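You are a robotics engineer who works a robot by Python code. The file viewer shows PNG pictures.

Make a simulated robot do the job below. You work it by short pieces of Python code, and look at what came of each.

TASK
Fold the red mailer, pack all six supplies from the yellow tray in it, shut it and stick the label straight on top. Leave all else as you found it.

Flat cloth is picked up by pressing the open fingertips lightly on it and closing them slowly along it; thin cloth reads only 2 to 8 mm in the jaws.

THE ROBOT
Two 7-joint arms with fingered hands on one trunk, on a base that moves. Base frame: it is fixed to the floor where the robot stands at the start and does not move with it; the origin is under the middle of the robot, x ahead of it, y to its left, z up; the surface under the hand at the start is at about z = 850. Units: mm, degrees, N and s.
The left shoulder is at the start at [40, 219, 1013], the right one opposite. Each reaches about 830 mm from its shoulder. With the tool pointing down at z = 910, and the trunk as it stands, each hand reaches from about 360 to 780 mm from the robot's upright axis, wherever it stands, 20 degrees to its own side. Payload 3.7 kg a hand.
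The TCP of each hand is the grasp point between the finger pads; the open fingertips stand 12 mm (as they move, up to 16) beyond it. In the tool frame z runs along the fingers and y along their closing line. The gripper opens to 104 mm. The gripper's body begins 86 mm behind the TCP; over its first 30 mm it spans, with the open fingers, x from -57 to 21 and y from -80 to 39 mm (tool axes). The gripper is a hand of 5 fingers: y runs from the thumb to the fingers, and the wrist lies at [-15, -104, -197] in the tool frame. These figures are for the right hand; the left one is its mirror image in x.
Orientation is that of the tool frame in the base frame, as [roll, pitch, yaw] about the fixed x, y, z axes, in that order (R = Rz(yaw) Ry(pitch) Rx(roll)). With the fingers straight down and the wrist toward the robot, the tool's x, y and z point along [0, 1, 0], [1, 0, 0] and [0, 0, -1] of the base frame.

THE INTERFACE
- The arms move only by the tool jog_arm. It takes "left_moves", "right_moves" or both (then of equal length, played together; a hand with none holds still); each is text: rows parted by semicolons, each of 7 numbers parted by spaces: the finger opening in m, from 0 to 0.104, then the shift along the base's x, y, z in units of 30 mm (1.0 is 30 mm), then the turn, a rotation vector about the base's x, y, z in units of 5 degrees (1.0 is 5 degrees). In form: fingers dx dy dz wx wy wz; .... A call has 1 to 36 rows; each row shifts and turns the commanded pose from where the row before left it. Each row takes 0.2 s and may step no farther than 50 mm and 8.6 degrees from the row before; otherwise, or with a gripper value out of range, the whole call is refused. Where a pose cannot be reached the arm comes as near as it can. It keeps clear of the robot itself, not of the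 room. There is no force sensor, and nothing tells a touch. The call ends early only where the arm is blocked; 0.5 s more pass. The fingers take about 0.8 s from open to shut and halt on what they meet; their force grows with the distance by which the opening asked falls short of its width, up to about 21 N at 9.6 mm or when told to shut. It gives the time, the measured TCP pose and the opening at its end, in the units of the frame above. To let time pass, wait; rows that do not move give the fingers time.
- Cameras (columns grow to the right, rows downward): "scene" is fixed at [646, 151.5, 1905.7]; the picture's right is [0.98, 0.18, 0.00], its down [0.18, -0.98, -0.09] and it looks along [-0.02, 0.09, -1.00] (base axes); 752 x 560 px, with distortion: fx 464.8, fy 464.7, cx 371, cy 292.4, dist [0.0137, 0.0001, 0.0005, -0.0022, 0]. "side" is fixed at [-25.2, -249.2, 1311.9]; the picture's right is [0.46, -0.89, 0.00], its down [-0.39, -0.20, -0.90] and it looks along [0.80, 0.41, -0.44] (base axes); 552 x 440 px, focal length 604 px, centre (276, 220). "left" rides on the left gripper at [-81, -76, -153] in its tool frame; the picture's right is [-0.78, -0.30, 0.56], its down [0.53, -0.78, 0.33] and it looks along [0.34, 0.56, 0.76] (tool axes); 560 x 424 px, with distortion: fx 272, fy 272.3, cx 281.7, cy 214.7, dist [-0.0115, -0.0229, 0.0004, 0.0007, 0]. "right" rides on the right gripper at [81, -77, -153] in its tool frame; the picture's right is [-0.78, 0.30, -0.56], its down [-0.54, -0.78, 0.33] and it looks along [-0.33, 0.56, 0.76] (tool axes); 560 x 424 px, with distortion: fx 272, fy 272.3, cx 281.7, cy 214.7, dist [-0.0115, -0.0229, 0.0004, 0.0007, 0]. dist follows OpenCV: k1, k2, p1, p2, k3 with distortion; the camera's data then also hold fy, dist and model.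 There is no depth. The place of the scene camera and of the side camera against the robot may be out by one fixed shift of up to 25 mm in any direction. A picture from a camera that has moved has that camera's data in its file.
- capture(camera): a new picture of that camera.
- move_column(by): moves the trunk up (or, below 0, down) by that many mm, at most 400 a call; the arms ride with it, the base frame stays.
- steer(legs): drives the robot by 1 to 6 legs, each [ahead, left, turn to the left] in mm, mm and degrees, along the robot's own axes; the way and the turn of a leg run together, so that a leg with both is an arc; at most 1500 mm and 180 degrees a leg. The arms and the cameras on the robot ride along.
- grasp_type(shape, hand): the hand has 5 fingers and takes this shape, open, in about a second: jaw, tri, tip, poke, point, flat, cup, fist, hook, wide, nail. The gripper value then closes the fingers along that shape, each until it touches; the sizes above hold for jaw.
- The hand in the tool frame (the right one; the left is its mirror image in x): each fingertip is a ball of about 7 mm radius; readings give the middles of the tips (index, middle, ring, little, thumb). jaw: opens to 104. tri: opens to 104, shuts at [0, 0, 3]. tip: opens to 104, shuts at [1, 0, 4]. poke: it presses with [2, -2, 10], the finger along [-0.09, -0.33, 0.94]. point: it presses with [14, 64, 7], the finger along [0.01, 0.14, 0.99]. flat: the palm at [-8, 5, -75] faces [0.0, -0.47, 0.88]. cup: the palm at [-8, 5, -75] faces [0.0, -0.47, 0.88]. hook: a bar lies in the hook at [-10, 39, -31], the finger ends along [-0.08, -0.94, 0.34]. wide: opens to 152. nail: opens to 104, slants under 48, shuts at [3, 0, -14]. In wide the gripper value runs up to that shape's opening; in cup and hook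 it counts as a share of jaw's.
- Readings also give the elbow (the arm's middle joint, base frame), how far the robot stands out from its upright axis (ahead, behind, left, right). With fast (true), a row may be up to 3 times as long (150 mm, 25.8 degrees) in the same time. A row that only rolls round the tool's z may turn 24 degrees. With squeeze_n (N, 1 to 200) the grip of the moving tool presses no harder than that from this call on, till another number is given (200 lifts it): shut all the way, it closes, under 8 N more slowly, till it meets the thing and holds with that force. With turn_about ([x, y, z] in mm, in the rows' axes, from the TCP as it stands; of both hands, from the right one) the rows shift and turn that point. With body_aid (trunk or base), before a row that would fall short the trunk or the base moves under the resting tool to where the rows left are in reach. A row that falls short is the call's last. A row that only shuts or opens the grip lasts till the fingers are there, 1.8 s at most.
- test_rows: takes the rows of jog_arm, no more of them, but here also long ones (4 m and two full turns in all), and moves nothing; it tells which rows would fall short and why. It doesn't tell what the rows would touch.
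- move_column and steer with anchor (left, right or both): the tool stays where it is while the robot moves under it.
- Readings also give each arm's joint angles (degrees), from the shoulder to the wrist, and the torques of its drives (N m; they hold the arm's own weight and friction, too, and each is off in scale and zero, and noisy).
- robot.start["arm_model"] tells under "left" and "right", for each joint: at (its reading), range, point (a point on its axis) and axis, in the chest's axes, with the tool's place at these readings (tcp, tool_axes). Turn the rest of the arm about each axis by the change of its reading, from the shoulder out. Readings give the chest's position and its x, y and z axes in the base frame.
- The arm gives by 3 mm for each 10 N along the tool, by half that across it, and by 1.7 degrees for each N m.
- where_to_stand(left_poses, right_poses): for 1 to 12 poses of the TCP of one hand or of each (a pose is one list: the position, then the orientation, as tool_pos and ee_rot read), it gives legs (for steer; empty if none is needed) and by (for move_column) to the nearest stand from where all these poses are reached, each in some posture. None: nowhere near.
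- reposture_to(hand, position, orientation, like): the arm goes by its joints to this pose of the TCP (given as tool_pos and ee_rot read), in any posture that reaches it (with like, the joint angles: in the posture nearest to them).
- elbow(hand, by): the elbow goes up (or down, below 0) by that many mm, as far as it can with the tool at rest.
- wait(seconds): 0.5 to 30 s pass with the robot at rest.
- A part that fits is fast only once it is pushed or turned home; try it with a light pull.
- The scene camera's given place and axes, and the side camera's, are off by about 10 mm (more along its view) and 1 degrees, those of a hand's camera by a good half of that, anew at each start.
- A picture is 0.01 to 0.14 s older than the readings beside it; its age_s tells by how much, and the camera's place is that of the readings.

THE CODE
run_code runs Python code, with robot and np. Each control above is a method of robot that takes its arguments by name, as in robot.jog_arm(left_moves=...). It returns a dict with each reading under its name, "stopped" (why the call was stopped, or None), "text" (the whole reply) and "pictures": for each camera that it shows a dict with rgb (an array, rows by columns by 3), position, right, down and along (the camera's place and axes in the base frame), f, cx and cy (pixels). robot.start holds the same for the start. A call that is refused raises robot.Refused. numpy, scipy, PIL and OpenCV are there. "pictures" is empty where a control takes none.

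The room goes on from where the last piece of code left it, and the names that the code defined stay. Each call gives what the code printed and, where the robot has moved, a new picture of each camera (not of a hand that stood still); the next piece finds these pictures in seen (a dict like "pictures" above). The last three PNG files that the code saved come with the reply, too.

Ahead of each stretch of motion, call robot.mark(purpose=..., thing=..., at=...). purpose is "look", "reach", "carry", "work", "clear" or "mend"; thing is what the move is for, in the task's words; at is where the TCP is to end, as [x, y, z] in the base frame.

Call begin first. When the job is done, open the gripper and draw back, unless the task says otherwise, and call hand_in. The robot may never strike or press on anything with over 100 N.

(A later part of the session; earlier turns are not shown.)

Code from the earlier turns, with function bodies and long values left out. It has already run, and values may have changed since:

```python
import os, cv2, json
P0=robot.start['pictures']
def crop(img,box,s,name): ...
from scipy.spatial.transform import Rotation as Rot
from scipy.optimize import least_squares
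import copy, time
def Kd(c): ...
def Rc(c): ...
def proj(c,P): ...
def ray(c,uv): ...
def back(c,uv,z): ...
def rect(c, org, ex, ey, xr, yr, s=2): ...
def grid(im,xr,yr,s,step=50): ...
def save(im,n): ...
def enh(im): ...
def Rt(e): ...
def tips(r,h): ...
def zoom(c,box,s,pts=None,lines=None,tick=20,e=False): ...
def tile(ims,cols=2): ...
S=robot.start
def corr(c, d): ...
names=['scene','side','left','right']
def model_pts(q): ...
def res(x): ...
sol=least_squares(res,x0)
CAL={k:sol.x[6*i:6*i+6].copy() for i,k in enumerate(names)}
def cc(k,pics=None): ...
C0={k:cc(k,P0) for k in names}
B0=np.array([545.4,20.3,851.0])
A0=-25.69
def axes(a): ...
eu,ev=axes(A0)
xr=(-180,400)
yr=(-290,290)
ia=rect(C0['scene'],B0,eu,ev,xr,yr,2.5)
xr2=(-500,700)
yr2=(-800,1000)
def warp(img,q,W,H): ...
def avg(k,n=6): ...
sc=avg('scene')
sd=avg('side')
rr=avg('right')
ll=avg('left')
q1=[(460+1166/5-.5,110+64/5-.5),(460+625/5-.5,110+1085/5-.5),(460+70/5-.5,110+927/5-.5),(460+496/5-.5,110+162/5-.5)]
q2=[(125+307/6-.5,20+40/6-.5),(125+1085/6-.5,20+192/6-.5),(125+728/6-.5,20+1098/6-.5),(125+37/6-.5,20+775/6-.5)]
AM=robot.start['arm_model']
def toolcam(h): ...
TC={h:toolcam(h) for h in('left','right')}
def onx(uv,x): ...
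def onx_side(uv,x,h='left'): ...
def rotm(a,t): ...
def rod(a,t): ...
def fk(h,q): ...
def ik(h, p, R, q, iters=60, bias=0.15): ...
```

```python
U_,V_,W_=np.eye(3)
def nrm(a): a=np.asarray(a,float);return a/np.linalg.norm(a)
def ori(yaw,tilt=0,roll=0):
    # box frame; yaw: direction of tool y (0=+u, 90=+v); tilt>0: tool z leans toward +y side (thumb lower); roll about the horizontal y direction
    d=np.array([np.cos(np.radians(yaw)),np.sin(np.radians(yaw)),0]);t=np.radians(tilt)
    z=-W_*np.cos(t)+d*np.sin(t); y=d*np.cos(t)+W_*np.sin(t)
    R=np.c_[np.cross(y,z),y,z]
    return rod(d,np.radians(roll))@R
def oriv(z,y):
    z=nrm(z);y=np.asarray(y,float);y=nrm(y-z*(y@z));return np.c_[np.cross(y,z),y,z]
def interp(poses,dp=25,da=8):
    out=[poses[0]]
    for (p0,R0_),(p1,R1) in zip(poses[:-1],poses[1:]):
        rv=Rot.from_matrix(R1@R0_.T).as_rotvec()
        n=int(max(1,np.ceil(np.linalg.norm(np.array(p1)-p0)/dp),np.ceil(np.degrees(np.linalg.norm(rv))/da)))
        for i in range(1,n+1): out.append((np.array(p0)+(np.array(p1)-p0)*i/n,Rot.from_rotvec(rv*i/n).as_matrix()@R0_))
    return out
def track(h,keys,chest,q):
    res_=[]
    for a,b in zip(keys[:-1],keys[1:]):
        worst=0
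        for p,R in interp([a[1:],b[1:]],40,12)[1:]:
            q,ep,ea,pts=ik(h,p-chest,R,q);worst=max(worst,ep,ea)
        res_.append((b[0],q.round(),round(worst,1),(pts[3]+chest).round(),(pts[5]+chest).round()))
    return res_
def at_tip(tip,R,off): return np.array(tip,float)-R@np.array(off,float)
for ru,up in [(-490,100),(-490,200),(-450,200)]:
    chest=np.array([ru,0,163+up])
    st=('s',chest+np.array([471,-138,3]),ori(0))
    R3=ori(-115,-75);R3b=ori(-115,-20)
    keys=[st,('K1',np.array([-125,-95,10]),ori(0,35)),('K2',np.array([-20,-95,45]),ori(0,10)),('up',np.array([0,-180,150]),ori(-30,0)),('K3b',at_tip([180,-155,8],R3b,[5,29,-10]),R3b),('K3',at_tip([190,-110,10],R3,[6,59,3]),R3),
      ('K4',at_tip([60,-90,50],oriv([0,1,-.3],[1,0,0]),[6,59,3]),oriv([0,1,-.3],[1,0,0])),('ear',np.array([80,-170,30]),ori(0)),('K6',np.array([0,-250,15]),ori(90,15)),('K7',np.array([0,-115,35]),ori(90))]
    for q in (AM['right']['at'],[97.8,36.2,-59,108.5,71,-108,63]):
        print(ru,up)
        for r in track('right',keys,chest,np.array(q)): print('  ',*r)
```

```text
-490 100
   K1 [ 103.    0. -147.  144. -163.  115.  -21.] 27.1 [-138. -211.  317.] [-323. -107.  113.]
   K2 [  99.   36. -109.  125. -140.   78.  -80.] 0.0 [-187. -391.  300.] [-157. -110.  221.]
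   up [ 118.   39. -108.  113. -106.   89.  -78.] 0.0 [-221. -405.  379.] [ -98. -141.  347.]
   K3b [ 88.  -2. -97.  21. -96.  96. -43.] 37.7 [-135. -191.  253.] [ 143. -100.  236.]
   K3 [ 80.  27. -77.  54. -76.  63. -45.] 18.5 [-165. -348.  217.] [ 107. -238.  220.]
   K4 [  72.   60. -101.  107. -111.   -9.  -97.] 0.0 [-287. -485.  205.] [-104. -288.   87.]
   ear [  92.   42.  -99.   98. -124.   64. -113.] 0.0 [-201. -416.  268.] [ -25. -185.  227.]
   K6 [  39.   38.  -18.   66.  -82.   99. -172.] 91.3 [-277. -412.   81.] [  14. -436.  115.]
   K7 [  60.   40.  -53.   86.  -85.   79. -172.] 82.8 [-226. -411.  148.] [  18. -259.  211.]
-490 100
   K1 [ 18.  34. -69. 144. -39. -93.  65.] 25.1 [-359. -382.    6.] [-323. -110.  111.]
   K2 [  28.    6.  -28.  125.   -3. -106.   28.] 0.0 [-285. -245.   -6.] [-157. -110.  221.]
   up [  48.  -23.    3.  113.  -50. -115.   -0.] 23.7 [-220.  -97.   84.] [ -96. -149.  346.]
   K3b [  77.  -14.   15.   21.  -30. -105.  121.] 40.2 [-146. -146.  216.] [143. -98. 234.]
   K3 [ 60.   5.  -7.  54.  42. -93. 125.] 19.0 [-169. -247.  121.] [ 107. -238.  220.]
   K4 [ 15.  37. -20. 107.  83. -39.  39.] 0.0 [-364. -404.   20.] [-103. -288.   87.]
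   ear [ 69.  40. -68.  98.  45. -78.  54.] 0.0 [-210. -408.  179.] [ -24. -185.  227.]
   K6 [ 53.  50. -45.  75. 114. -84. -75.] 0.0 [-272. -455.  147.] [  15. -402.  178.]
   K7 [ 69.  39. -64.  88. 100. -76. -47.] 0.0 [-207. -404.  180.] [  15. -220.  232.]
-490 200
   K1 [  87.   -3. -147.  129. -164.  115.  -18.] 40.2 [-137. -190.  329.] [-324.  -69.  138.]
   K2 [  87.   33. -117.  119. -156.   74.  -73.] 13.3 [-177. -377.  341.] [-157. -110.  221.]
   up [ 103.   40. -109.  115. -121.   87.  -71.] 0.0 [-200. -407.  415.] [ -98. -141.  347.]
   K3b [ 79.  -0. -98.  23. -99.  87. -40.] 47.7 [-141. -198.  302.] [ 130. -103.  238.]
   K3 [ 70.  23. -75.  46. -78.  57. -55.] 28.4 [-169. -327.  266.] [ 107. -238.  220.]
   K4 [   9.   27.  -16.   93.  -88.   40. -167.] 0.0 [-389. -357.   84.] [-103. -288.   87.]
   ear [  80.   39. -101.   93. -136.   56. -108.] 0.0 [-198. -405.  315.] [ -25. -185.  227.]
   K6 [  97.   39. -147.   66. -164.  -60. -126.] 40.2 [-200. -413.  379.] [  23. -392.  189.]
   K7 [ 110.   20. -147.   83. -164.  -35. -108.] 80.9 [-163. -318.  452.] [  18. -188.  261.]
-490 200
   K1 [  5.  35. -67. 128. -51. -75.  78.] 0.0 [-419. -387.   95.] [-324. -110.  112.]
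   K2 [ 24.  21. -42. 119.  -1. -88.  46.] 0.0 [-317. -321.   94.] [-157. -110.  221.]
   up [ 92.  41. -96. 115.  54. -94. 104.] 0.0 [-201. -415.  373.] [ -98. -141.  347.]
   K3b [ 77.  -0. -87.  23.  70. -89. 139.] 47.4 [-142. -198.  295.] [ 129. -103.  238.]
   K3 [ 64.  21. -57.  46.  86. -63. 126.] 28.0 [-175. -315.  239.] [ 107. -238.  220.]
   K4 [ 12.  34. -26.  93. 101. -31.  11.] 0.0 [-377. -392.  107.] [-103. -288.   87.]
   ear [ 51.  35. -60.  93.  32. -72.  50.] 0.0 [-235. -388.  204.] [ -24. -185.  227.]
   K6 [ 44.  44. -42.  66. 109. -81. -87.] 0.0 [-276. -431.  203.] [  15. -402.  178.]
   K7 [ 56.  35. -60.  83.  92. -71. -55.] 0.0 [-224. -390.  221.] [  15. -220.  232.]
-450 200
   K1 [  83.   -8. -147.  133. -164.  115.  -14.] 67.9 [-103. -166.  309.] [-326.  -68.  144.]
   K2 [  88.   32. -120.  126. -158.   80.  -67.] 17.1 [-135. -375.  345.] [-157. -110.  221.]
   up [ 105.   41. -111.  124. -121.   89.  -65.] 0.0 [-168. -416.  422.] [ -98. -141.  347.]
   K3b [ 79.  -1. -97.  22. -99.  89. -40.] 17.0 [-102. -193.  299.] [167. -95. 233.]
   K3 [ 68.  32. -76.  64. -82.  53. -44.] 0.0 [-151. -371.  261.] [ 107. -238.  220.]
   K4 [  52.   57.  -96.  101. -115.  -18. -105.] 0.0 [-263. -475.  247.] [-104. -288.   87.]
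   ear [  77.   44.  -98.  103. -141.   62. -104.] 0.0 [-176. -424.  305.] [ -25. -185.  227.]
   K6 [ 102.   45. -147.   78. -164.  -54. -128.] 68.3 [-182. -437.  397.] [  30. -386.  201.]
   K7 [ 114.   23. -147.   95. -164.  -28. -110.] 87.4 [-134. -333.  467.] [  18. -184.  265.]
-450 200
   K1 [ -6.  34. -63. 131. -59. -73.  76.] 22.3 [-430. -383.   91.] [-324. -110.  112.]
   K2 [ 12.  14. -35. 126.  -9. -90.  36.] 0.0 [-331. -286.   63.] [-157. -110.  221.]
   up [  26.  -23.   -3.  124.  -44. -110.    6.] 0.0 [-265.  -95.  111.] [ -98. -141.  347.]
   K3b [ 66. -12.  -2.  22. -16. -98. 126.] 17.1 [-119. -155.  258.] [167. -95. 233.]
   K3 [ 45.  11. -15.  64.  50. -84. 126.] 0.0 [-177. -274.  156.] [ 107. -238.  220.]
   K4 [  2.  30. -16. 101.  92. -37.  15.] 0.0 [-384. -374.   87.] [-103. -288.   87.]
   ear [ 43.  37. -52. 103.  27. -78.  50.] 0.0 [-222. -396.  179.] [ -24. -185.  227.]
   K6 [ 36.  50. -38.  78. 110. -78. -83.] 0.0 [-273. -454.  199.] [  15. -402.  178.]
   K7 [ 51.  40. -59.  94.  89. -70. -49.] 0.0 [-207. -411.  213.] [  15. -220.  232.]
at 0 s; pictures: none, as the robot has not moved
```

```python
def Rz(a): return rod(W_,np.radians(a))
class Frame:
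    def __init__(s,o,a): s.o=np.array(o,float); s.a=a; s.R=Rz(a)
    def w(s,p): return np.asarray(p,float)@s.R.T+s.o
    def l(s,p): return (np.asarray(p,float)-s.o)@s.R
BF=Frame([545.4,20.3,849.0],A0)
print('foot in left cam',BF.l(back(C0['left'],[(430,303),(400,293)],0)))
print('legs in side cam',BF.l(back(C0['side'],[(14,406),(150,439),(168,439)],0)))
for z in (150,250,300):
    print(z,back(C0['scene'],[(265,342),(180,270),(180,415),(240,295)],z))
print('table edge',BF.l(back(C0['scene'],[(465,0),(400,118),(315,262),(205,448),(160,545)],849)))
print('table edge left cam',BF.l(back(C0['left'],[(190,307),(300,299),(450,286)],849)))
print('wall',BF.l(back(C0['scene'],[(724,48),(580,335),(455,555)],849)))
print(BF.w([-450,0,0]))
sd2=dict(sd); save(zoom(sd2,(0,200,260,440),4,e=True),'a.png')
```

```text
foot in left cam [[-111.53  252.88 -849.  ]
 [ -78.58  351.12 -849.  ]]
legs in side cam [[-191.38 1116.38 -849.  ]
 [  83.33  747.42 -849.  ]
 [ 124.65  716.66 -849.  ]]
150 [[ 276.49   43.96  150.  ]
 [ -92.76  254.91  150.  ]
 [  22.11 -273.83  150.  ]
 [ 148.79  201.53  150.  ]]
250 [[ 297.05   49.84  250.  ]
 [ -51.34  248.88  250.  ]
 [  57.04 -249.99  250.  ]
 [ 176.56  198.51  250.  ]]
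300 [[ 307.33   52.78  300.  ]
 [ -30.63  245.86  300.  ]
 [  74.51 -238.07  300.  ]
 [ 190.45  197.    300.  ]]
table edge [[-244.67  952.98    0.  ]
 [-200.29  617.35    0.  ]
 [-158.43  219.      0.  ]
 [-107.02 -260.66    0.  ]
 [ -59.67 -478.89    0.  ]]
table edge left cam [[-187.17  480.82    0.  ]
 [-169.84  297.62    0.  ]
 [-155.06  151.12    0.  ]]
wall [[ 334.37 1224.04    0.  ]
 [ 436.53  441.08    0.  ]
 [ 478.63 -123.42    0.  ]]
[139.88 215.38 849.  ]
at 0 s; pictures: a.png
```

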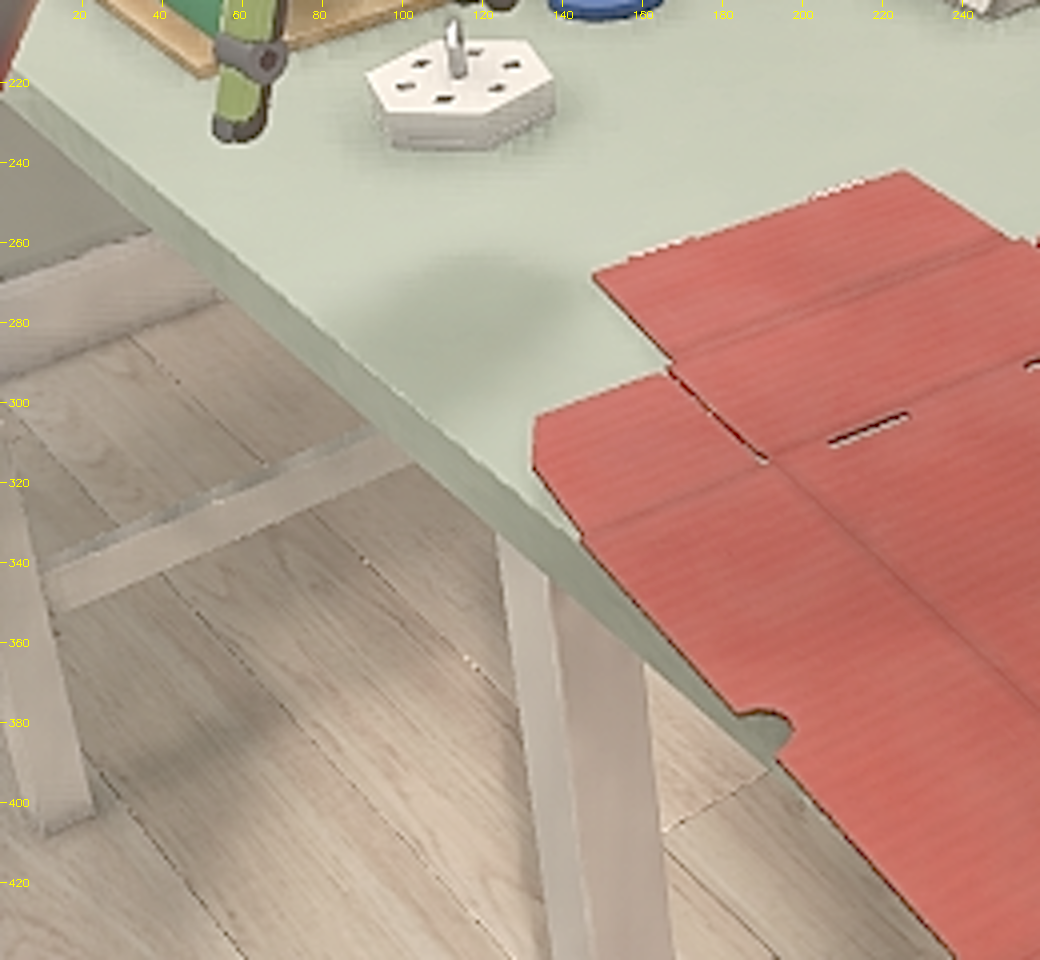

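```python
LAST=dict(robot.start)
def show(r):
    global LAST
    LAST=r
    print('t',r['clock'],'stopped',r['stopped'],'base',r['robot x, y, heading'],'chest',r['chest position'])
    for h in('left','right'):
        print(h,'box',BF.l(r[h+'_tool_pos']).round(1),'rot',r[h+'_ee_rot'],'g',r[h+'_grip_width'],r[h+'_shape'],'q',r[h+'_joint angles'])
tgt=BF.w([-450,0,0])[:2]-np.array(S['robot x, y, heading'][:2])
hh=np.radians(A0)/2
leg=Rz(-A0/2)[:2,:2]@tgt/(np.sin(hh)/hh)
print(leg)
robot.mark(purpose='reach',thing='red mailer',at=[742,269,1126])
r=robot.move_column(by=150);show(r)
r=robot.steer(legs=[[float(leg[0]),float(leg[1]),A0]]);show(r)
print(r['text'])
```

```text
[ 87.65 241.92]
t 2.5 stopped None base [1.8, 0.8, -0.0] chest [2.9, 0.4, 1161.5]
left box [-149.3  249.8  276.6] rot [-179.8, 0.1, 90.1] g 103.6 jaw q [68.7, 43.1, -22.8, 100.8, 52.8, -111.8, 26.0]
right box [   2.2 -172.3  318. ] rot [-179.9, 0.1, 89.9] g 103.9 jaw q [97.8, 36.2, -58.9, 108.6, -109.0, 108.6, -117.2]
t 4.9 stopped None base [141.4, 213.7, -25.0] chest [139.5, 215.9, 1161.1]
left box [ 66.3 312.9 276.3] rot [-179.9, 0.1, 64.7] g 103.6 jaw q [68.9, 43.0, -22.9, 100.6, 52.8, -111.8, 26.0]
right box [  21.2 -133.5  316.6] rot [-179.8, 0.1, 64.5] g 103.9 jaw q [97.9, 36.1, -59.0, 108.5, -109.0, 108.6, -117.2]
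clock: 4.9
left_tool_pos: [740.8, 273.5, 1125.3]
left_ee_rot: [-179.9, 0.1, 64.7]
left_grip_width: 103.6
left_shape: jaw
left_fingertips: [[-5.6, 58.0, 3.0], [10.3, 58.3, 3.9], [27.6, 59.1, -0.1], [42.8, 56.9, -20.3], [-0.3, -58.5, 2.3]]
left_joint angles: [68.9, 43.0, -22.9, 100.6, 52.8, -111.8, 26.0]
left_joint torques: [12.47, 3.02, 4.45, 2.0, -0.21, 0.66, 0.13]
left_elbow: [562.9, 490.0, 1094.0]
right_tool_pos: [506.6, -109.2, 1165.6]
right_ee_rot: [-179.8, 0.1, 64.5]
right_grip_width: 103.9
right_shape: jaw
right_fingertips: [[5.7, 57.7, 3.0], [-10.9, 58.9, 3.9], [-27.8, 58.9, -0.2], [-43.0, 56.7, -18.8], [-0.4, -59.7, 2.6]]
right_joint angles: [97.9, 36.1, -59.0, 108.5, -109.0, 108.6, -117.2]
right_joint torques: [9.62, -0.03, 3.07, -1.34, -0.78, -0.2, 0.17]
right_elbow: [244.7, -271.1, 1206.4]
trunk travel left (down, up): [-399.0, 72.0]
robot x, y, heading: [141.4, 213.7, -25.0]
stands out: [597.0, 344.0, 509.0, 465.0]
chest position: [139.5, 215.9, 1161.1]
chest axes: [[0.9039, -0.4278, -0.0028], [0.4278, 0.9039, -0.0012], [0.003, -0.0001, 1.0]]
at 5 s; pictures: scene, right, left, side
```

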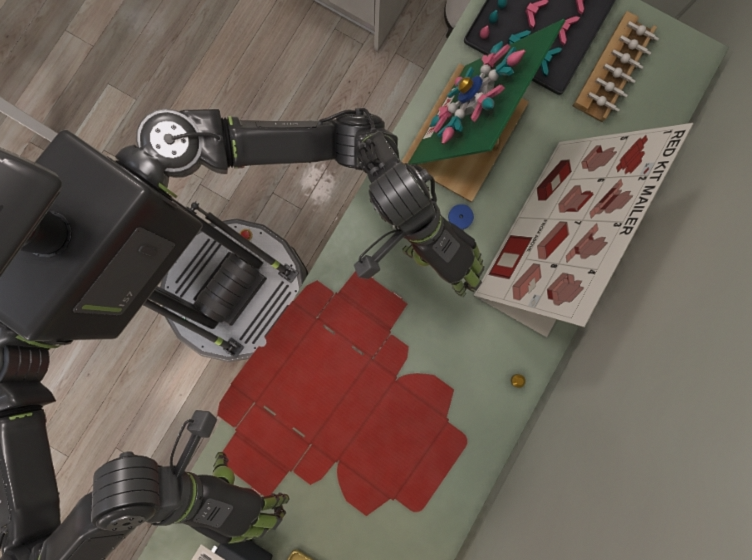

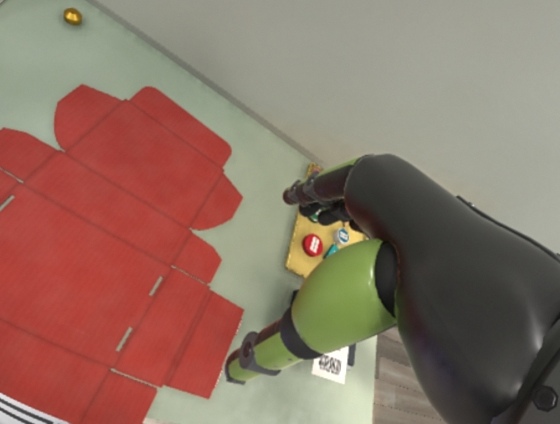

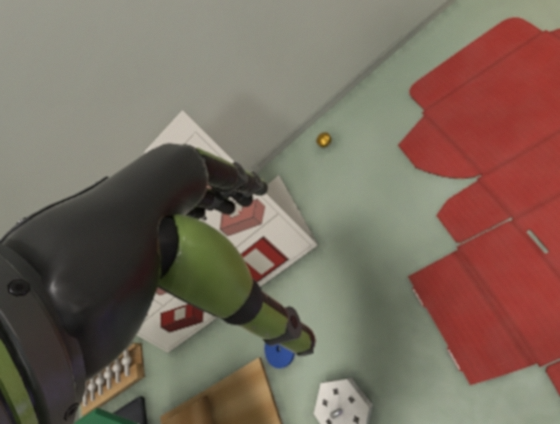

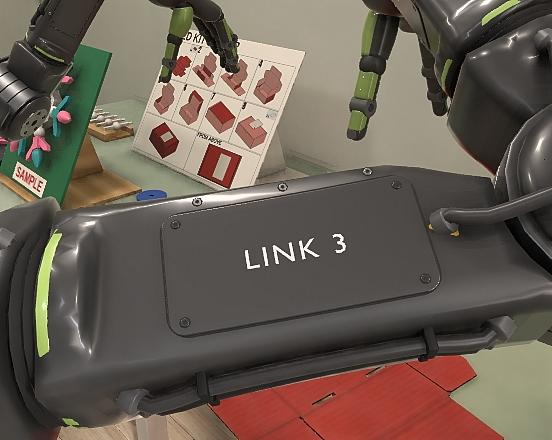

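```python
P1=copy.deepcopy(seen); S1=LAST
def redness(im):
    f=im.astype(np.float32); return (f[...,0]-f[...,1])/(f.sum(-1)+30)
MP=model_pts(sol.x[28:])
def patch(c,p,half,s=3):
    return redness(rect(c,p,eu,ev,(-half,half),(-half,half),s))
def match(c,n):
    p=B0+MP[n][0]*eu+MP[n][1]*ev
    uv=proj(c,p)
    if not(np.isfinite(uv).all() and 14<uv[0]<c['rgb'].shape[1]-14 and 14<uv[1]<c['rgb'].shape[0]-14): return None
    nn=n[:-1]+'L'; pr=B0+MP[nn][0]*eu+MP[nn][1]*ev
    half=20 if n[0]=='s' else 14
    t=patch(corr(sc,CAL['scene']),pr,half)
    if n[-1]=='R': t=np.roll(t[::-1],1,0)[1:-1].copy()
    else: t=t[1:-1]
    im=patch(c,p,half+8)[1:-1]
    m=cv2.matchTemplate(im,t,cv2.TM_CCOEFF_NORMED);_,mx,_,(x,y)=cv2.minMaxLoc(m)
    d=np.array([x/3-8,8-y/3])
    return proj(c,p+d[0]*eu+d[1]*ev),mx,d
OBS1=[]
for k in('left','right'):
    c=cc(k,P1)
    for n in MP:
        o=match(c,n)
        if o is not None:
            print(k,n,o[1].__round__(2),o[2])
            if o[1]>0.88: OBS1.append((k,n,o[0]))
def res2(x):
    r=list(res(x[:38]))
    cx,cy,cz,a=x[24:28]; M=model_pts(x[28:38]);u,v=axes(a)
    for k,n,uv in OBS1:
        i=names.index(k);c=corr(P1[k],x[6*i:6*i+6]);c=corr(c,x[38+6*(i-2):44+6*(i-2)])
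        r+=list((proj(c,np.array([cx,cy,cz])+M[n][0]*u+M[n][1]*v)-uv)/0.5)
    r+=list(x[38:]/np.array([.7,.7,.7,.1,.1,.1]*2))
    return np.array(r)
sol2=least_squares(res2,np.r_[sol.x,np.zeros(12)])
print(sol2.x[:24].reshape(4,6),sol2.x[24:28],sol2.x[28:38],sol2.x[38:]);print(np.sqrt(np.mean(sol2.fun**2)))
cov=np.linalg.inv(sol2.jac.T@sol2.jac);print(np.sqrt(np.diag(cov))[24:28])
save(zoom(P1['right'],(270,150,400,400),5,tick=0),'a.png')
```

```text
left sB_L 0.89 [3.   0.33]
left iF_L 0.99 [ 0.33 -1.  ]
left iB_L 1.0 [ 0.   -0.67]
left eB_L 1.0 [-0.33  0.  ]
left d_L 1.0 [-1.67  0.33]
left l_L 1.0 [-2.    1.67]
left l_R 1.0 [-1.67  2.33]
right d_L 1.0 [ 0. -1.]
right l_L 1.0 [-0.67 -1.33]
right sF_R 0.96 [-0.67 -0.67]
right sB_R 0.97 [ 0.33 -0.67]
right iF_R 1.0 [-0.33 -0.33]
right iB_R 1.0 [-0.67 -0.33]
right eB_R 1.0 [-0.33 -1.  ]
right d_R 1.0 [-1.33 -1.  ]
right l_R 1.0 [-1.67 -1.  ]
[[ -3.65   2.09 -12.34  -0.19   0.59   0.32]
 [  8.45 -10.76  -2.33  -0.05  -0.33  -0.12]
 [  3.97   8.43  -1.99  -0.48   0.72  -0.4 ]
 [  4.09   1.46  11.73  -0.24   0.39  -0.53]] [544.98  19.98 850.73 -25.71] [ 40.74 112.26  71.08 265.63 130.23 187.61 269.15 169.18 297.49 107.4 ] [-0.25  0.25 -0.56  0.04  0.02  0.05 -0.31 -0.16  0.2   0.04 -0.03 -0.03]
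0.635629613409008
[0.62 0.39 0.86 0.1 ]
at 5 s; pictures: a.png
```

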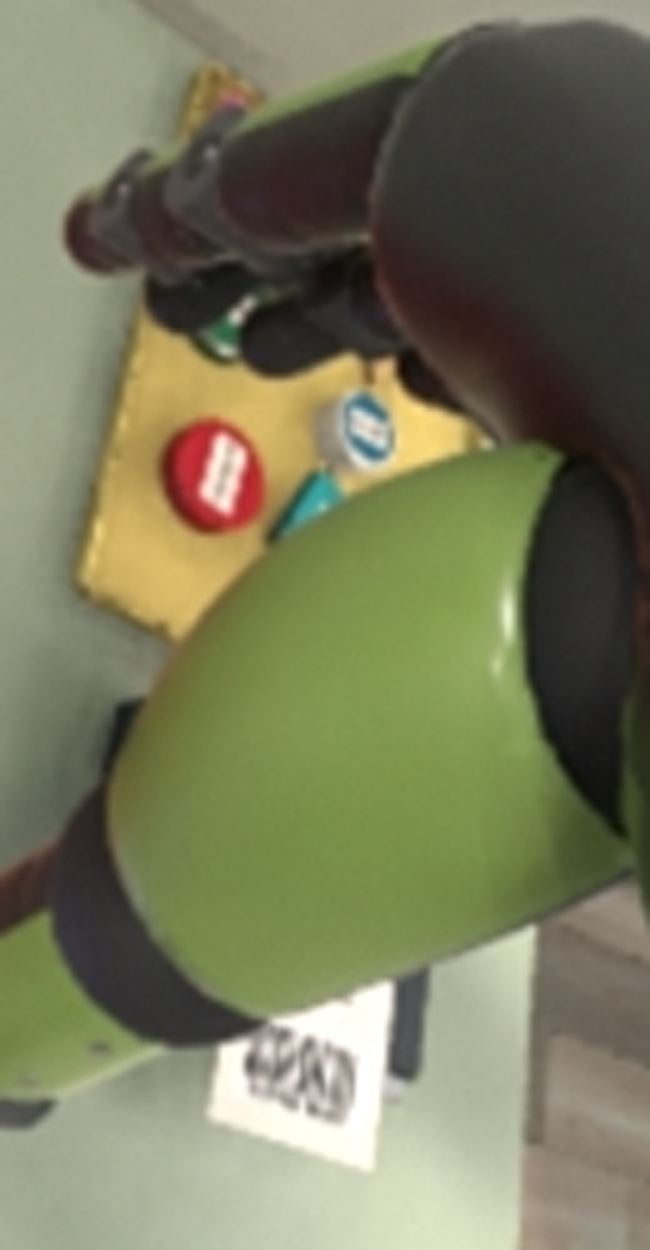

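```python
CAL={k:sol2.x[6*i:6*i+6].copy() for i,k in enumerate(names)}
TC={h:toolcam(h) for h in('left','right')}
ZT=849.5   # table top (to be refined by touch)
BF=Frame([545.0,20.0,ZT],-25.71)
def meas(h,r=None):
    r=LAST if r is None else r
    return np.array(r[h+'_tool_pos'],float),Rt(r[h+'_ee_rot'])
CMD={h:[*meas(h),0.104] for h in('left','right')}   # world frame
def cur(h,F=None):
    F=BF if F is None else F
    return F.l(CMD[h][0]),F.R.T@CMD[h][1],CMD[h][2]*1000
def path(h,wps,F=None,start=None):
    # wps: (p,R,g_mm,step_mm[,step_deg]) in frame F; returns one pose per row (world)
    F=BF if F is None else F
    p0,R0_,g0=cur(h,F) if start is None else start
    out=[]
    for wp in wps:
        p1,R1,g1,dp=wp[:4]; da=wp[4] if len(wp)>4 else 8.0
        p1=p0 if p1 is None else np.array(p1,float); R1=R0_ if R1 is None else R1; g1=g0 if g1 is None else g1
        rv=Rot.from_matrix(R1@R0_.T).as_rotvec()
        n=int(max(1,np.ceil(np.linalg.norm(p1-p0)/dp-1e-6),np.ceil(np.degrees(np.linalg.norm(rv))/da-1e-6)))
        for i in range(1,n+1):
            t=i/n
            out.append((F.w(p0+(p1-p0)*t),F.R@Rot.from_rotvec(rv*t).as_matrix()@R0_,(g0+(g1-g0)*t)/1000))
        p0,R0_,g0=p1,R1,g1
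    return out
def rows(h,P,st=None):
    p0,R0_,_=CMD[h] if st is None else st; o=[]
    for p,R,g in P:
        d=(p-p0)/30; w=np.degrees(Rot.from_matrix(R@R0_.T).as_rotvec())/5
        o.append(' '.join(f'{x:.4f}' for x in [max(0,g),*d,*w])); p0,R0_=p,R
    return '; '.join(o)
def pad(L,Rr):
    if L and Rr:
        n=max(len(L),len(Rr)); L=L+[L[-1]]*(n-len(L)); Rr=Rr+[Rr[-1]]*(n-len(Rr))
    return L,Rr
def test(left=None,right=None):
    left,right=pad(left,right); kw={}
    n=len(left or right)
    idx=np.unique(np.linspace(0,n-1,min(n,36)).round().astype(int))
    if left: kw['left_moves']=rows('left',[left[i] for i in idx])
    if right: kw['right_moves']=rows('right',[right[i] for i in idx])
    t=robot.test_rows(**kw)['text']; print(n,'rows:',t); return t
LOG=[]
def err(h):
    p,R=meas(h); return BF.R.T@(p-CMD[h][0]),np.degrees(Rot.from_matrix(BF.R.T@R@CMD[h][1].T@BF.R).as_rotvec())
def go(left=None,right=None,quiet=False,**kw):
    global LAST
    left,right=pad(left,right); n=len(left or right)
    for a in range(0,n,36):
        k=dict(kw)
        if left: k['left_moves']=rows('left',left[a:a+36])
        if right: k['right_moves']=rows('right',right[a:a+36])
        r=robot.jog_arm(**k); LAST=r; LOG.append(r)
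        for h,P in(('left',left),('right',right)):
            if P: CMD[h]=list(P[a:a+36][-1])
        if r['stopped']:
            print('STOPPED',r['stopped'],r['text'])
            for h,P in(('left',left),('right',right)):
                if P: CMD[h][:2]=meas(h)
            raise RuntimeError('stopped')
    if not quiet: rep()
    return r
def rep():
    print('t',LAST['clock'])
    for h in('left','right'):
        e,a=err(h); print(h,'tcp',BF.l(LAST[h+'_tool_pos']).round(1),'err',e.round(1),a.round(1),'g',LAST[h+'_grip_width'],'q',np.round(LAST[h+'_joint angles']))
def chestF(r=None):
    r=LAST if r is None else r
    U,_,Vt=np.linalg.svd(np.array(r['chest axes']).T); return np.array(r['chest position']),U@Vt
def simik(h,P,q=None,every=1,verbose=True):
    c,Rch=chestF(); q=np.array(LAST[h+'_joint angles'] if q is None else q,float); o=[]
    for i,(p,R,g) in enumerate(P):
        q,ep,ea,pts=ik(h,Rch.T@(p-c),Rch.T@R,q); el=BF.l(pts[3]@Rch.T+c);wr=BF.l(pts[5]@Rch.T+c); o.append((q,ep,ea,el,wr))
        if verbose and (i%every==0 or i==len(P)-1 or ep>1): print(i,BF.l(p).round(),q.round(),round(ep,1),round(ea,1),el.round(),wr.round())
    return o
def euler(R): return Rot.from_matrix(R).as_euler('xyz',degrees=True)
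pre=(np.array([-110,-150,190.]),ori(40,25),46)
o=simik('right',[(BF.w(pre[0]),BF.R@pre[1],0)],q=[25,35,-60,115,20,-85,40])
qpre=o[0][0]
c,Rch=chestF()
for t in np.linspace(0,1,9):
    q=np.array(LAST['right_joint angles'])*(1-t)+qpre*t; p,R,pts,_=fk('right',q)
    print(BF.l(Rch@p+c).round(),BF.l(Rch@pts[3]+c).round(),BF.l(Rch@pts[5]+c).round())
P=path('right',[((-135,-110,10),ori(40,35),46,40),((-20,-95,45),ori(30,10),46,30)],start=pre)
simik('right',P,q=qpre,every=2);
PL=path('left',[((0,50,40),ori(-90),40,45),((0,50,10),ori(-90),40,15)])
simik('left',PL,every=3);test(left=PL)
```

```text
0 [-110. -150.  190.] [ 29.  88. -24. 144.  59. -39.  40.] 71.4 8.6 [-383. -535.  304.] [-201. -307.  327.]
[  19. -134.  318.] [-147. -390.  359.] [ -86. -149.  515.]
[-37. -69. 296.] [-165. -420.  320.] [ -81. -188.  480.]
[-94. -30. 331.] [-191. -447.  289.] [ -85. -222.  446.]
[-115.  -30.  396.] [-223. -471.  266.] [ -96. -252.  414.]
[-92. -60. 445.] [-259. -492.  253.] [-113. -275.  387.]
[ -42. -105.  446.] [-296. -509.  252.] [-133. -293.  365.]
[  -1. -147.  389.] [-331. -522.  260.] [-156. -303.  349.]
[  -2. -178.  294.] [-361. -531.  278.] [-179. -308.  336.]
[ -58. -199.  193.] [-383. -535.  304.] [-201. -307.  327.]
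0 [-115. -142.  154.] [ 23.  89. -33. 144.  36. -33.  52.] 90.2 10.3 [-388. -536.  306.] [-205. -308.  275.]
1 [-120. -134.  118.] [ 18.  86. -42. 144.  13. -32.  61.] 87.4 9.7 [-383. -534.  282.] [-218. -299.  222.]
2 [-125. -126.   82.] [ 13.  80. -48. 144.  -5. -32.  67.] 62.9 6.9 [-381. -528.  247.] [-238. -281.  177.]
3 [-130. -118.   46.] [  6.  74. -51. 144. -21. -30.  72.] 23.1 2.5 [-386. -519.  211.] [-262. -261.  145.]
4 [-135. -110.   10.] [ -2.  68. -51. 141. -35. -27.  77.] 0.0 0.0 [-401. -507.  179.] [-278. -249.  112.]
6 [ -89. -104.   24.] [ 25.  63. -62. 141.   2. -43.  57.] 0.0 0.0 [-333. -494.  173.] [-223. -222.  158.]
8 [-43. -98.  38.] [ 42.  54. -63. 135.  25. -59.  49.] 0.0 0.0 [-268. -465.  170.] [-163. -192.  201.]
9 [-20. -95.  45.] [ 49.  49. -64. 130.  33. -66.  46.] 0.0 0.0 [-237. -447.  175.] [-131. -177.  221.]
0 [ 61. 291. 256.] [ 85.  59. -56. 103.  73. -89.  32.] 0.0 0.0 [-236.  483.  307.] [-41. 319. 453.]
3 [ 44. 226. 197.] [ 88.  60. -72. 108.  83. -71.  19.] 0.0 0.0 [-241.  486.  313.] [-39. 290. 394.]
6 [ 28. 160. 138.] [ 81.  54. -73. 108.  88. -63.  -0.] 0.0 0.0 [-217.  467.  284.] [-24. 252. 335.]
9 [11. 94. 79.] [ 72.  44. -72. 102.  91. -63. -22.] 0.0 0.0 [-183.  427.  242.] [ -2. 199. 277.]
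12 [-0. 50. 25.] [ 65.  35. -72.  95.  92. -65. -38.] 0.0 0.0 [-165.  385.  203.] [ 15. 154. 222.]
13 [-0. 50. 10.] [ 63.  34. -71.  94.  91. -64. -39.] 0.0 0.0 [-168.  383.  194.] [ 15. 154. 207.]
14 rows: every row is in reach
left fingertips at the last pose, as now bent (base frame): [[534.0, 14.0, 858.0], [549.0, 6.0, 857.0], [564.0, -2.0, 861.0], [579.0, -6.0, 880.0], [590.0, 117.0, 859.0]]
at 5 s; pictures: scene, side
```

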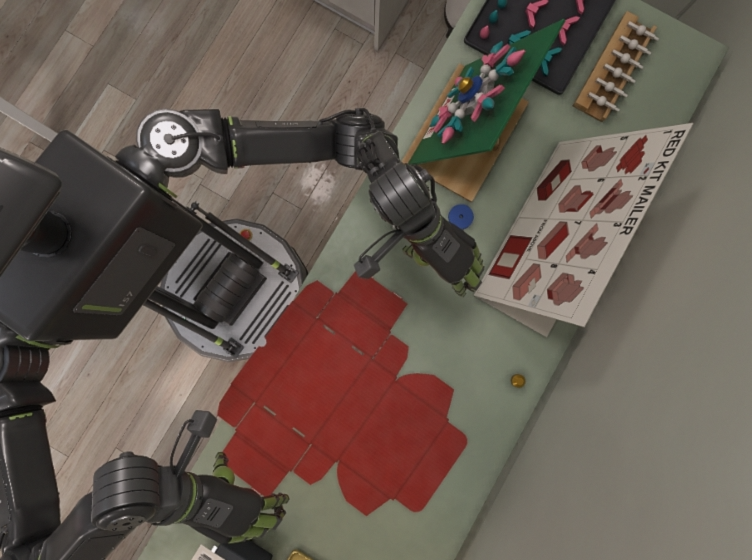

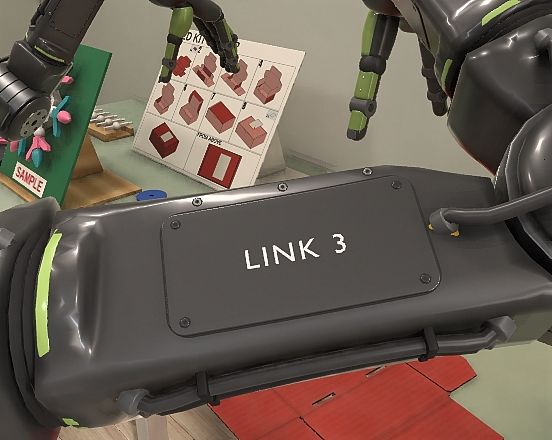

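```python
for pre,sc_ in [((np.array([-30,-150,120.]),ori(30,15),46),((-133,-105,10),ori(35,33))),((np.array([-40,-150,110.]),ori(20,15),46),((-128,-100,10),ori(20,33))),((np.array([-60,-170,110.]),ori(50,15),46),((-133,-95,10),ori(50,33)))]:
    o=simik('right',[(BF.w(pre[0]),BF.R@pre[1],0)],q=[35,45,-60,125,30,-70,40]);qpre=o[0][0]
    P=path('right',[(np.array(sc_[0])+[-15,0,35],sc_[1],46,40),(sc_[0],sc_[1],46,40)],start=pre)
    simik('right',P,q=qpre,every=1);print()
```

```text
0 [ -30. -150.  120.] [ 45.  62. -46. 138.  47. -64.  40.] 0.0 0.0 [-284. -491.  207.] [-154. -239.  284.]
0 [ -60. -139.  101.] [ 37.  66. -48. 144.  34. -57.  46.] 0.4 0.0 [-312. -501.  204.] [-192. -237.  252.]
1 [ -89. -128.   82.] [ 27.  69. -50. 144.  17. -51.  54.] 38.3 4.6 [-339. -508.  202.] [-210. -245.  209.]
2 [-119. -116.   64.] [ 15.  70. -53. 144.  -5. -45.  62.] 61.3 7.1 [-366. -512.  197.] [-241. -248.  163.]
3 [-148. -105.   45.] [  3.  69. -56. 144. -28. -42.  71.] 59.0 6.7 [-391. -510.  186.] [-283. -244.  126.]
4 [-133. -105.   10.] [  3.  65. -56. 143. -31. -37.  72.] 0.0 0.0 [-391. -499.  163.] [-284. -229.  119.]

0 [ -40. -150.  110.] [ 44.  59. -49. 142.  34. -74.  53.] 0.0 0.0 [-276. -481.  193.] [-178. -216.  274.]
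0 [ -66. -138.   94.] [ 39.  60. -55. 144.  20. -72.  60.] 30.1 4.1 [-293. -486.  186.] [-196. -213.  237.]
1 [ -92. -125.   78.] [ 31.  61. -61. 144.   2. -71.  66.] 64.4 8.5 [-313. -487.  173.] [-218. -210.  191.]
2 [-117. -112.   61.] [ 22.  60. -66. 144. -18. -70.  69.] 78.5 10.2 [-337. -483.  152.] [-255. -202.  147.]
3 [-143. -100.   45.] [ 11.  57. -71. 144. -38. -68.  72.] 66.1 8.6 [-367. -474.  128.] [-303. -188.  114.]
4 [-128. -100.   10.] [  9.  55. -69. 144. -39. -63.  75.] 6.7 0.8 [-370. -467.  118.] [-304. -181.  115.]

0 [ -60. -170.  110.] [ 44.  75. -48. 134.  75. -43.   6.] 0.0 0.0 [-333. -521.  253.] [-146. -296.  274.]
0 [ -82. -151.   94.] [ 37.  77. -50. 139.  62. -34.  14.] 0.0 0.0 [-348. -525.  253.] [-176. -287.  245.]
1 [-104. -132.   78.] [ 28.  78. -50. 143.  43. -27.  27.] 0.0 0.0 [-359. -525.  245.] [-205. -277.  215.]
2 [-126. -114.   61.] [ 15.  76. -48. 144.  20. -24.  40.] 8.3 0.9 [-371. -522.  225.] [-231. -268.  182.]
3 [-148.  -95.   45.] [  1.  71. -44. 144.  -1. -21.  49.] 12.8 1.4 [-393. -514.  195.] [-258. -257.  148.]
4 [-133.  -95.   10.] [  1.  66. -46. 138.  -2. -17.  46.] 0.0 0.0 [-392. -504.  172.] [-247. -254.  119.]
at 5 s; pictures: none, as the robot has not moved
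```

```python
def sync(r,hands=('left','right')):
    global LAST
    LAST=r
    for h in hands: CMD[h][:2]=meas(h)
robot.mark(purpose='reach',thing='red mailer, front wall',at=BF.w([-133,-105,10]).round().tolist())
r=robot.move_column(by=60);sync(r)
pre=(np.array([-50,-150,130.]),ori(35,20),46)
o=simik('right',[(BF.w(pre[0]),BF.R@pre[1],0)],q=[30,50,-50,125,30,-55,40]);qpre=o[0][0]
P=path('right',[((-150,-108,35),ori(35,33),46,40),((-133,-105,10),ori(35,33),46,40)],start=pre)
o2=simik('right',P,q=qpre)
assert max(x[1] for x in o+o2)<1
r=robot.reposture_to(hand='right',position=BF.w(pre[0]).tolist(),orientation=euler(BF.R@pre[1]).tolist(),like=qpre.tolist());sync(r,['right'])
CMD['right'][:2]=[BF.w(pre[0]),BF.R@pre[1]]
r=robot.grasp_type(shape='nail',hand='right');LAST=r
rep();print(r['right_fingertips'],r['chest position'])
```

```text
0 [ -50. -150.  130.] [ 28.  67. -44. 139.  35. -46.  38.] 0.0 0.0 [-332. -506.  257.] [-177. -257.  280.]
0 [ -75. -140.  106.] [ 17.  67. -44. 142.  19. -42.  45.] 0.0 0.0 [-355. -506.  245.] [-209. -252.  246.]
1 [-100. -129.   82.] [  4.  65. -43. 143.   1. -38.  51.] 0.0 0.0 [-382. -502.  228.] [-240. -245.  212.]
2 [-125. -118.   59.] [ -8.  62. -41. 142. -15. -34.  57.] 0.0 0.0 [-415. -493.  209.] [-271. -239.  178.]
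3 [-150. -108.   35.] [-19.  57. -39. 139. -34. -28.  64.] 0.0 0.0 [-452. -479.  193.] [-301. -232.  144.]
4 [-133. -105.   10.] [-15.  54. -42. 133. -35. -25.  65.] 0.0 0.0 [-443. -469.  177.] [-284. -229.  119.]
t 11.6
left tcp [ 66.5 310.8 335.7] err [-0.7 -1.6 -1.7] [ 0.  0. -0.] g 103.6 q [  69.   43.  -23.  100.   53. -112.   26.]
right tcp [ -50.1 -150.9  130.3] err [-0.1 -0.9  0.3] [ 0.1 -0.1 -0.1] g 103.3 q [ 27.  67. -44. 139.  34. -46.  38.]
[[1.6, 58.1, 3.9], [-9.7, -2.6, -45.8], [-24.6, -6.2, -52.1], [-36.5, -9.3, -57.3], [-0.4, -59.7, 2.6]] [139.5, 213.9, 1222.1]
at 12 s; pictures: scene, right, left, side
```

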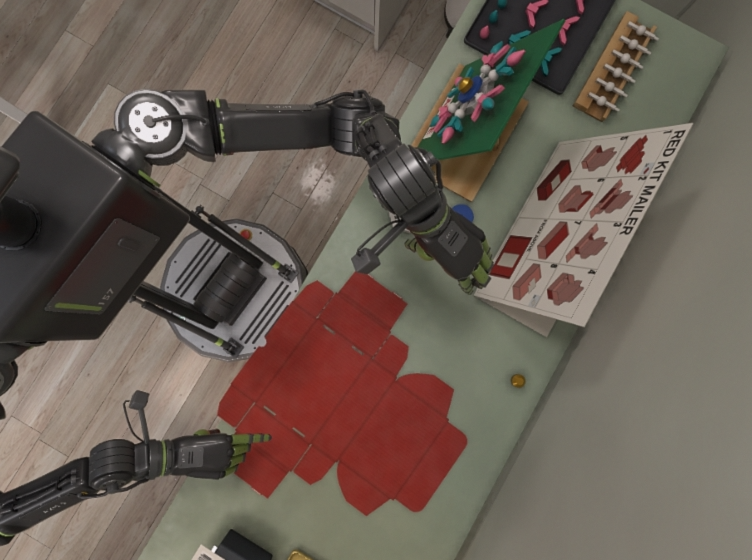

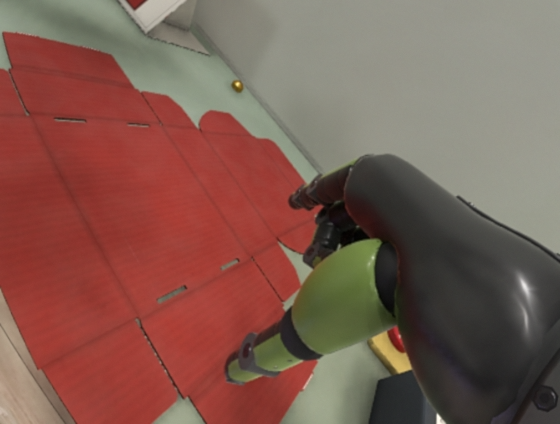

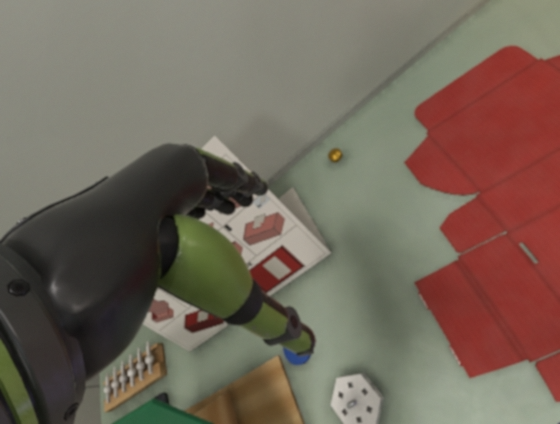

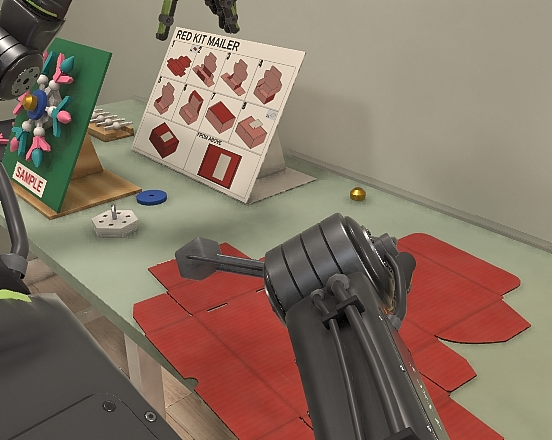

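```python
CMD['left'][:2]=meas('left')
PL=path('left',[((0,55,60),ori(-90),40,45),((0,50,22),ori(-90),40,20)])
PR=path('right',[((-150,-108,35),ori(35,33),40,18)])
test(left=PL,right=PR)
robot.mark(purpose='reach',thing='red mailer, floor panel and front wall',at=BF.w([-150,-108,35]).round().tolist())
r=go(left=PL,right=PR)
print(r['left_fingertips'],r['right_fingertips'])
```

```text
14 rows: every row is in reach
left fingertips at the last pose, as now bent (base frame): [[535.0, 17.0, 870.0], [550.0, 8.0, 869.0], [565.0, 0.0, 873.0], [580.0, -4.0, 892.0], [591.0, 120.0, 871.0]]
right fingertips at the last pose, as now bent (base frame): [[412.0, -3.0, 913.0], [337.0, -26.0, 921.0], [333.0, -43.0, 924.0], [331.0, -55.0, 927.0], [315.0, -20.0, 850.0]]
t 15.6
left tcp [-1.5 49.4 24.4] err [-1.5 -0.6  2.4] [-0.   0.3  0.2] g 39.8 q [ 44.  26. -49.  91.  75. -76. -45.]
right tcp [-149.5 -108.5   35. ] err [ 0.5 -0.5  0. ] [ 0.1 -0.2  0. ] g 40.4 q [-23.  54. -34. 139. -28. -26.  56.]
[[-6.4, 26.7, 3.6], [11.2, 27.4, 3.9], [27.3, 28.7, 0.6], [42.8, 29.8, -12.2], [0.4, -27.1, 3.2]] [[1.0, 25.9, -14.3], [-9.4, -4.0, -47.4], [-24.8, -6.7, -54.9], [-35.8, -7.1, -61.6], [1.2, -28.2, -15.0]]
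at 16 s; pictures: scene, right, left, side
```

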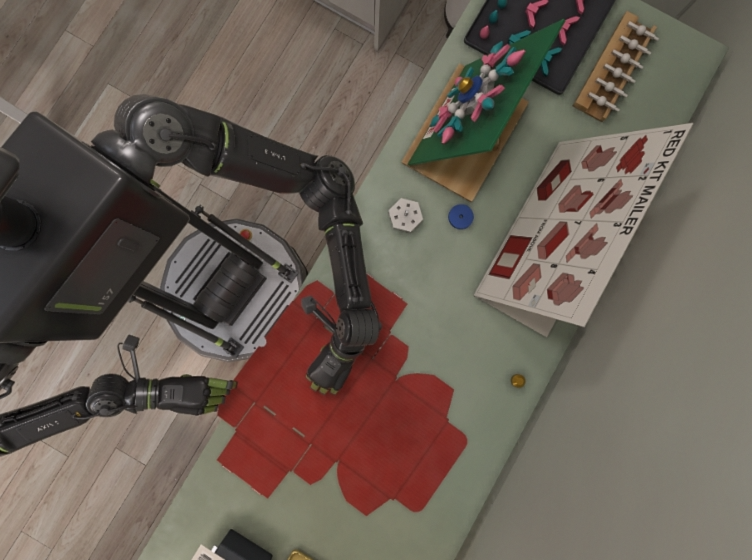

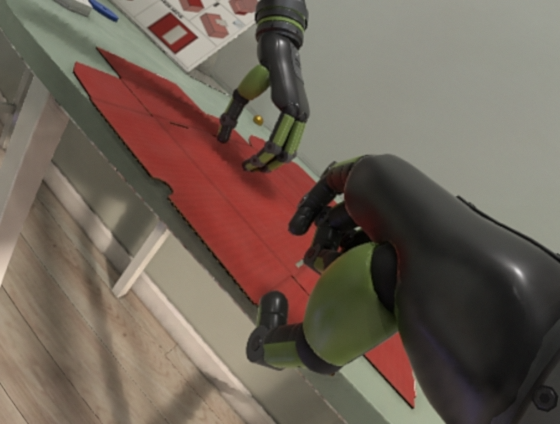

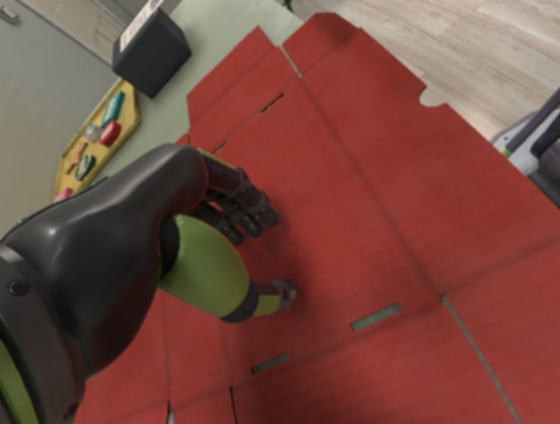

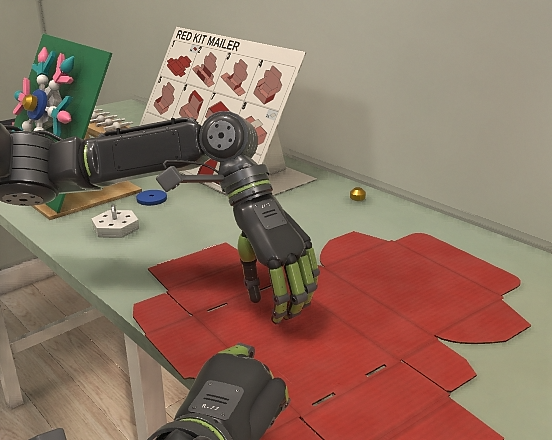

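```python
def resync(h): CMD[h][0]=meas(h)[0]
resync('left')
rr=avg('right',8)
T=np.vstack([tips(LAST,'left'),tips(LAST,'right')])
c=corr(rr,CAL['right'])
save(tile([zoom(c,(235,275,335,375),8,T,tick=10,e=True),zoom(c,(275,150,375,250),8,T,tick=10,e=True)]),'a.png')
save(zoom(c,(130,60,330,320),5,T,tick=10,e=True),'b.png')
ll=avg('left',6);save(zoom(ll,(40,0,210,220),6,tick=0),'c.png')
```

```text
at 16 s; pictures: a.png, b.png, c.png
```

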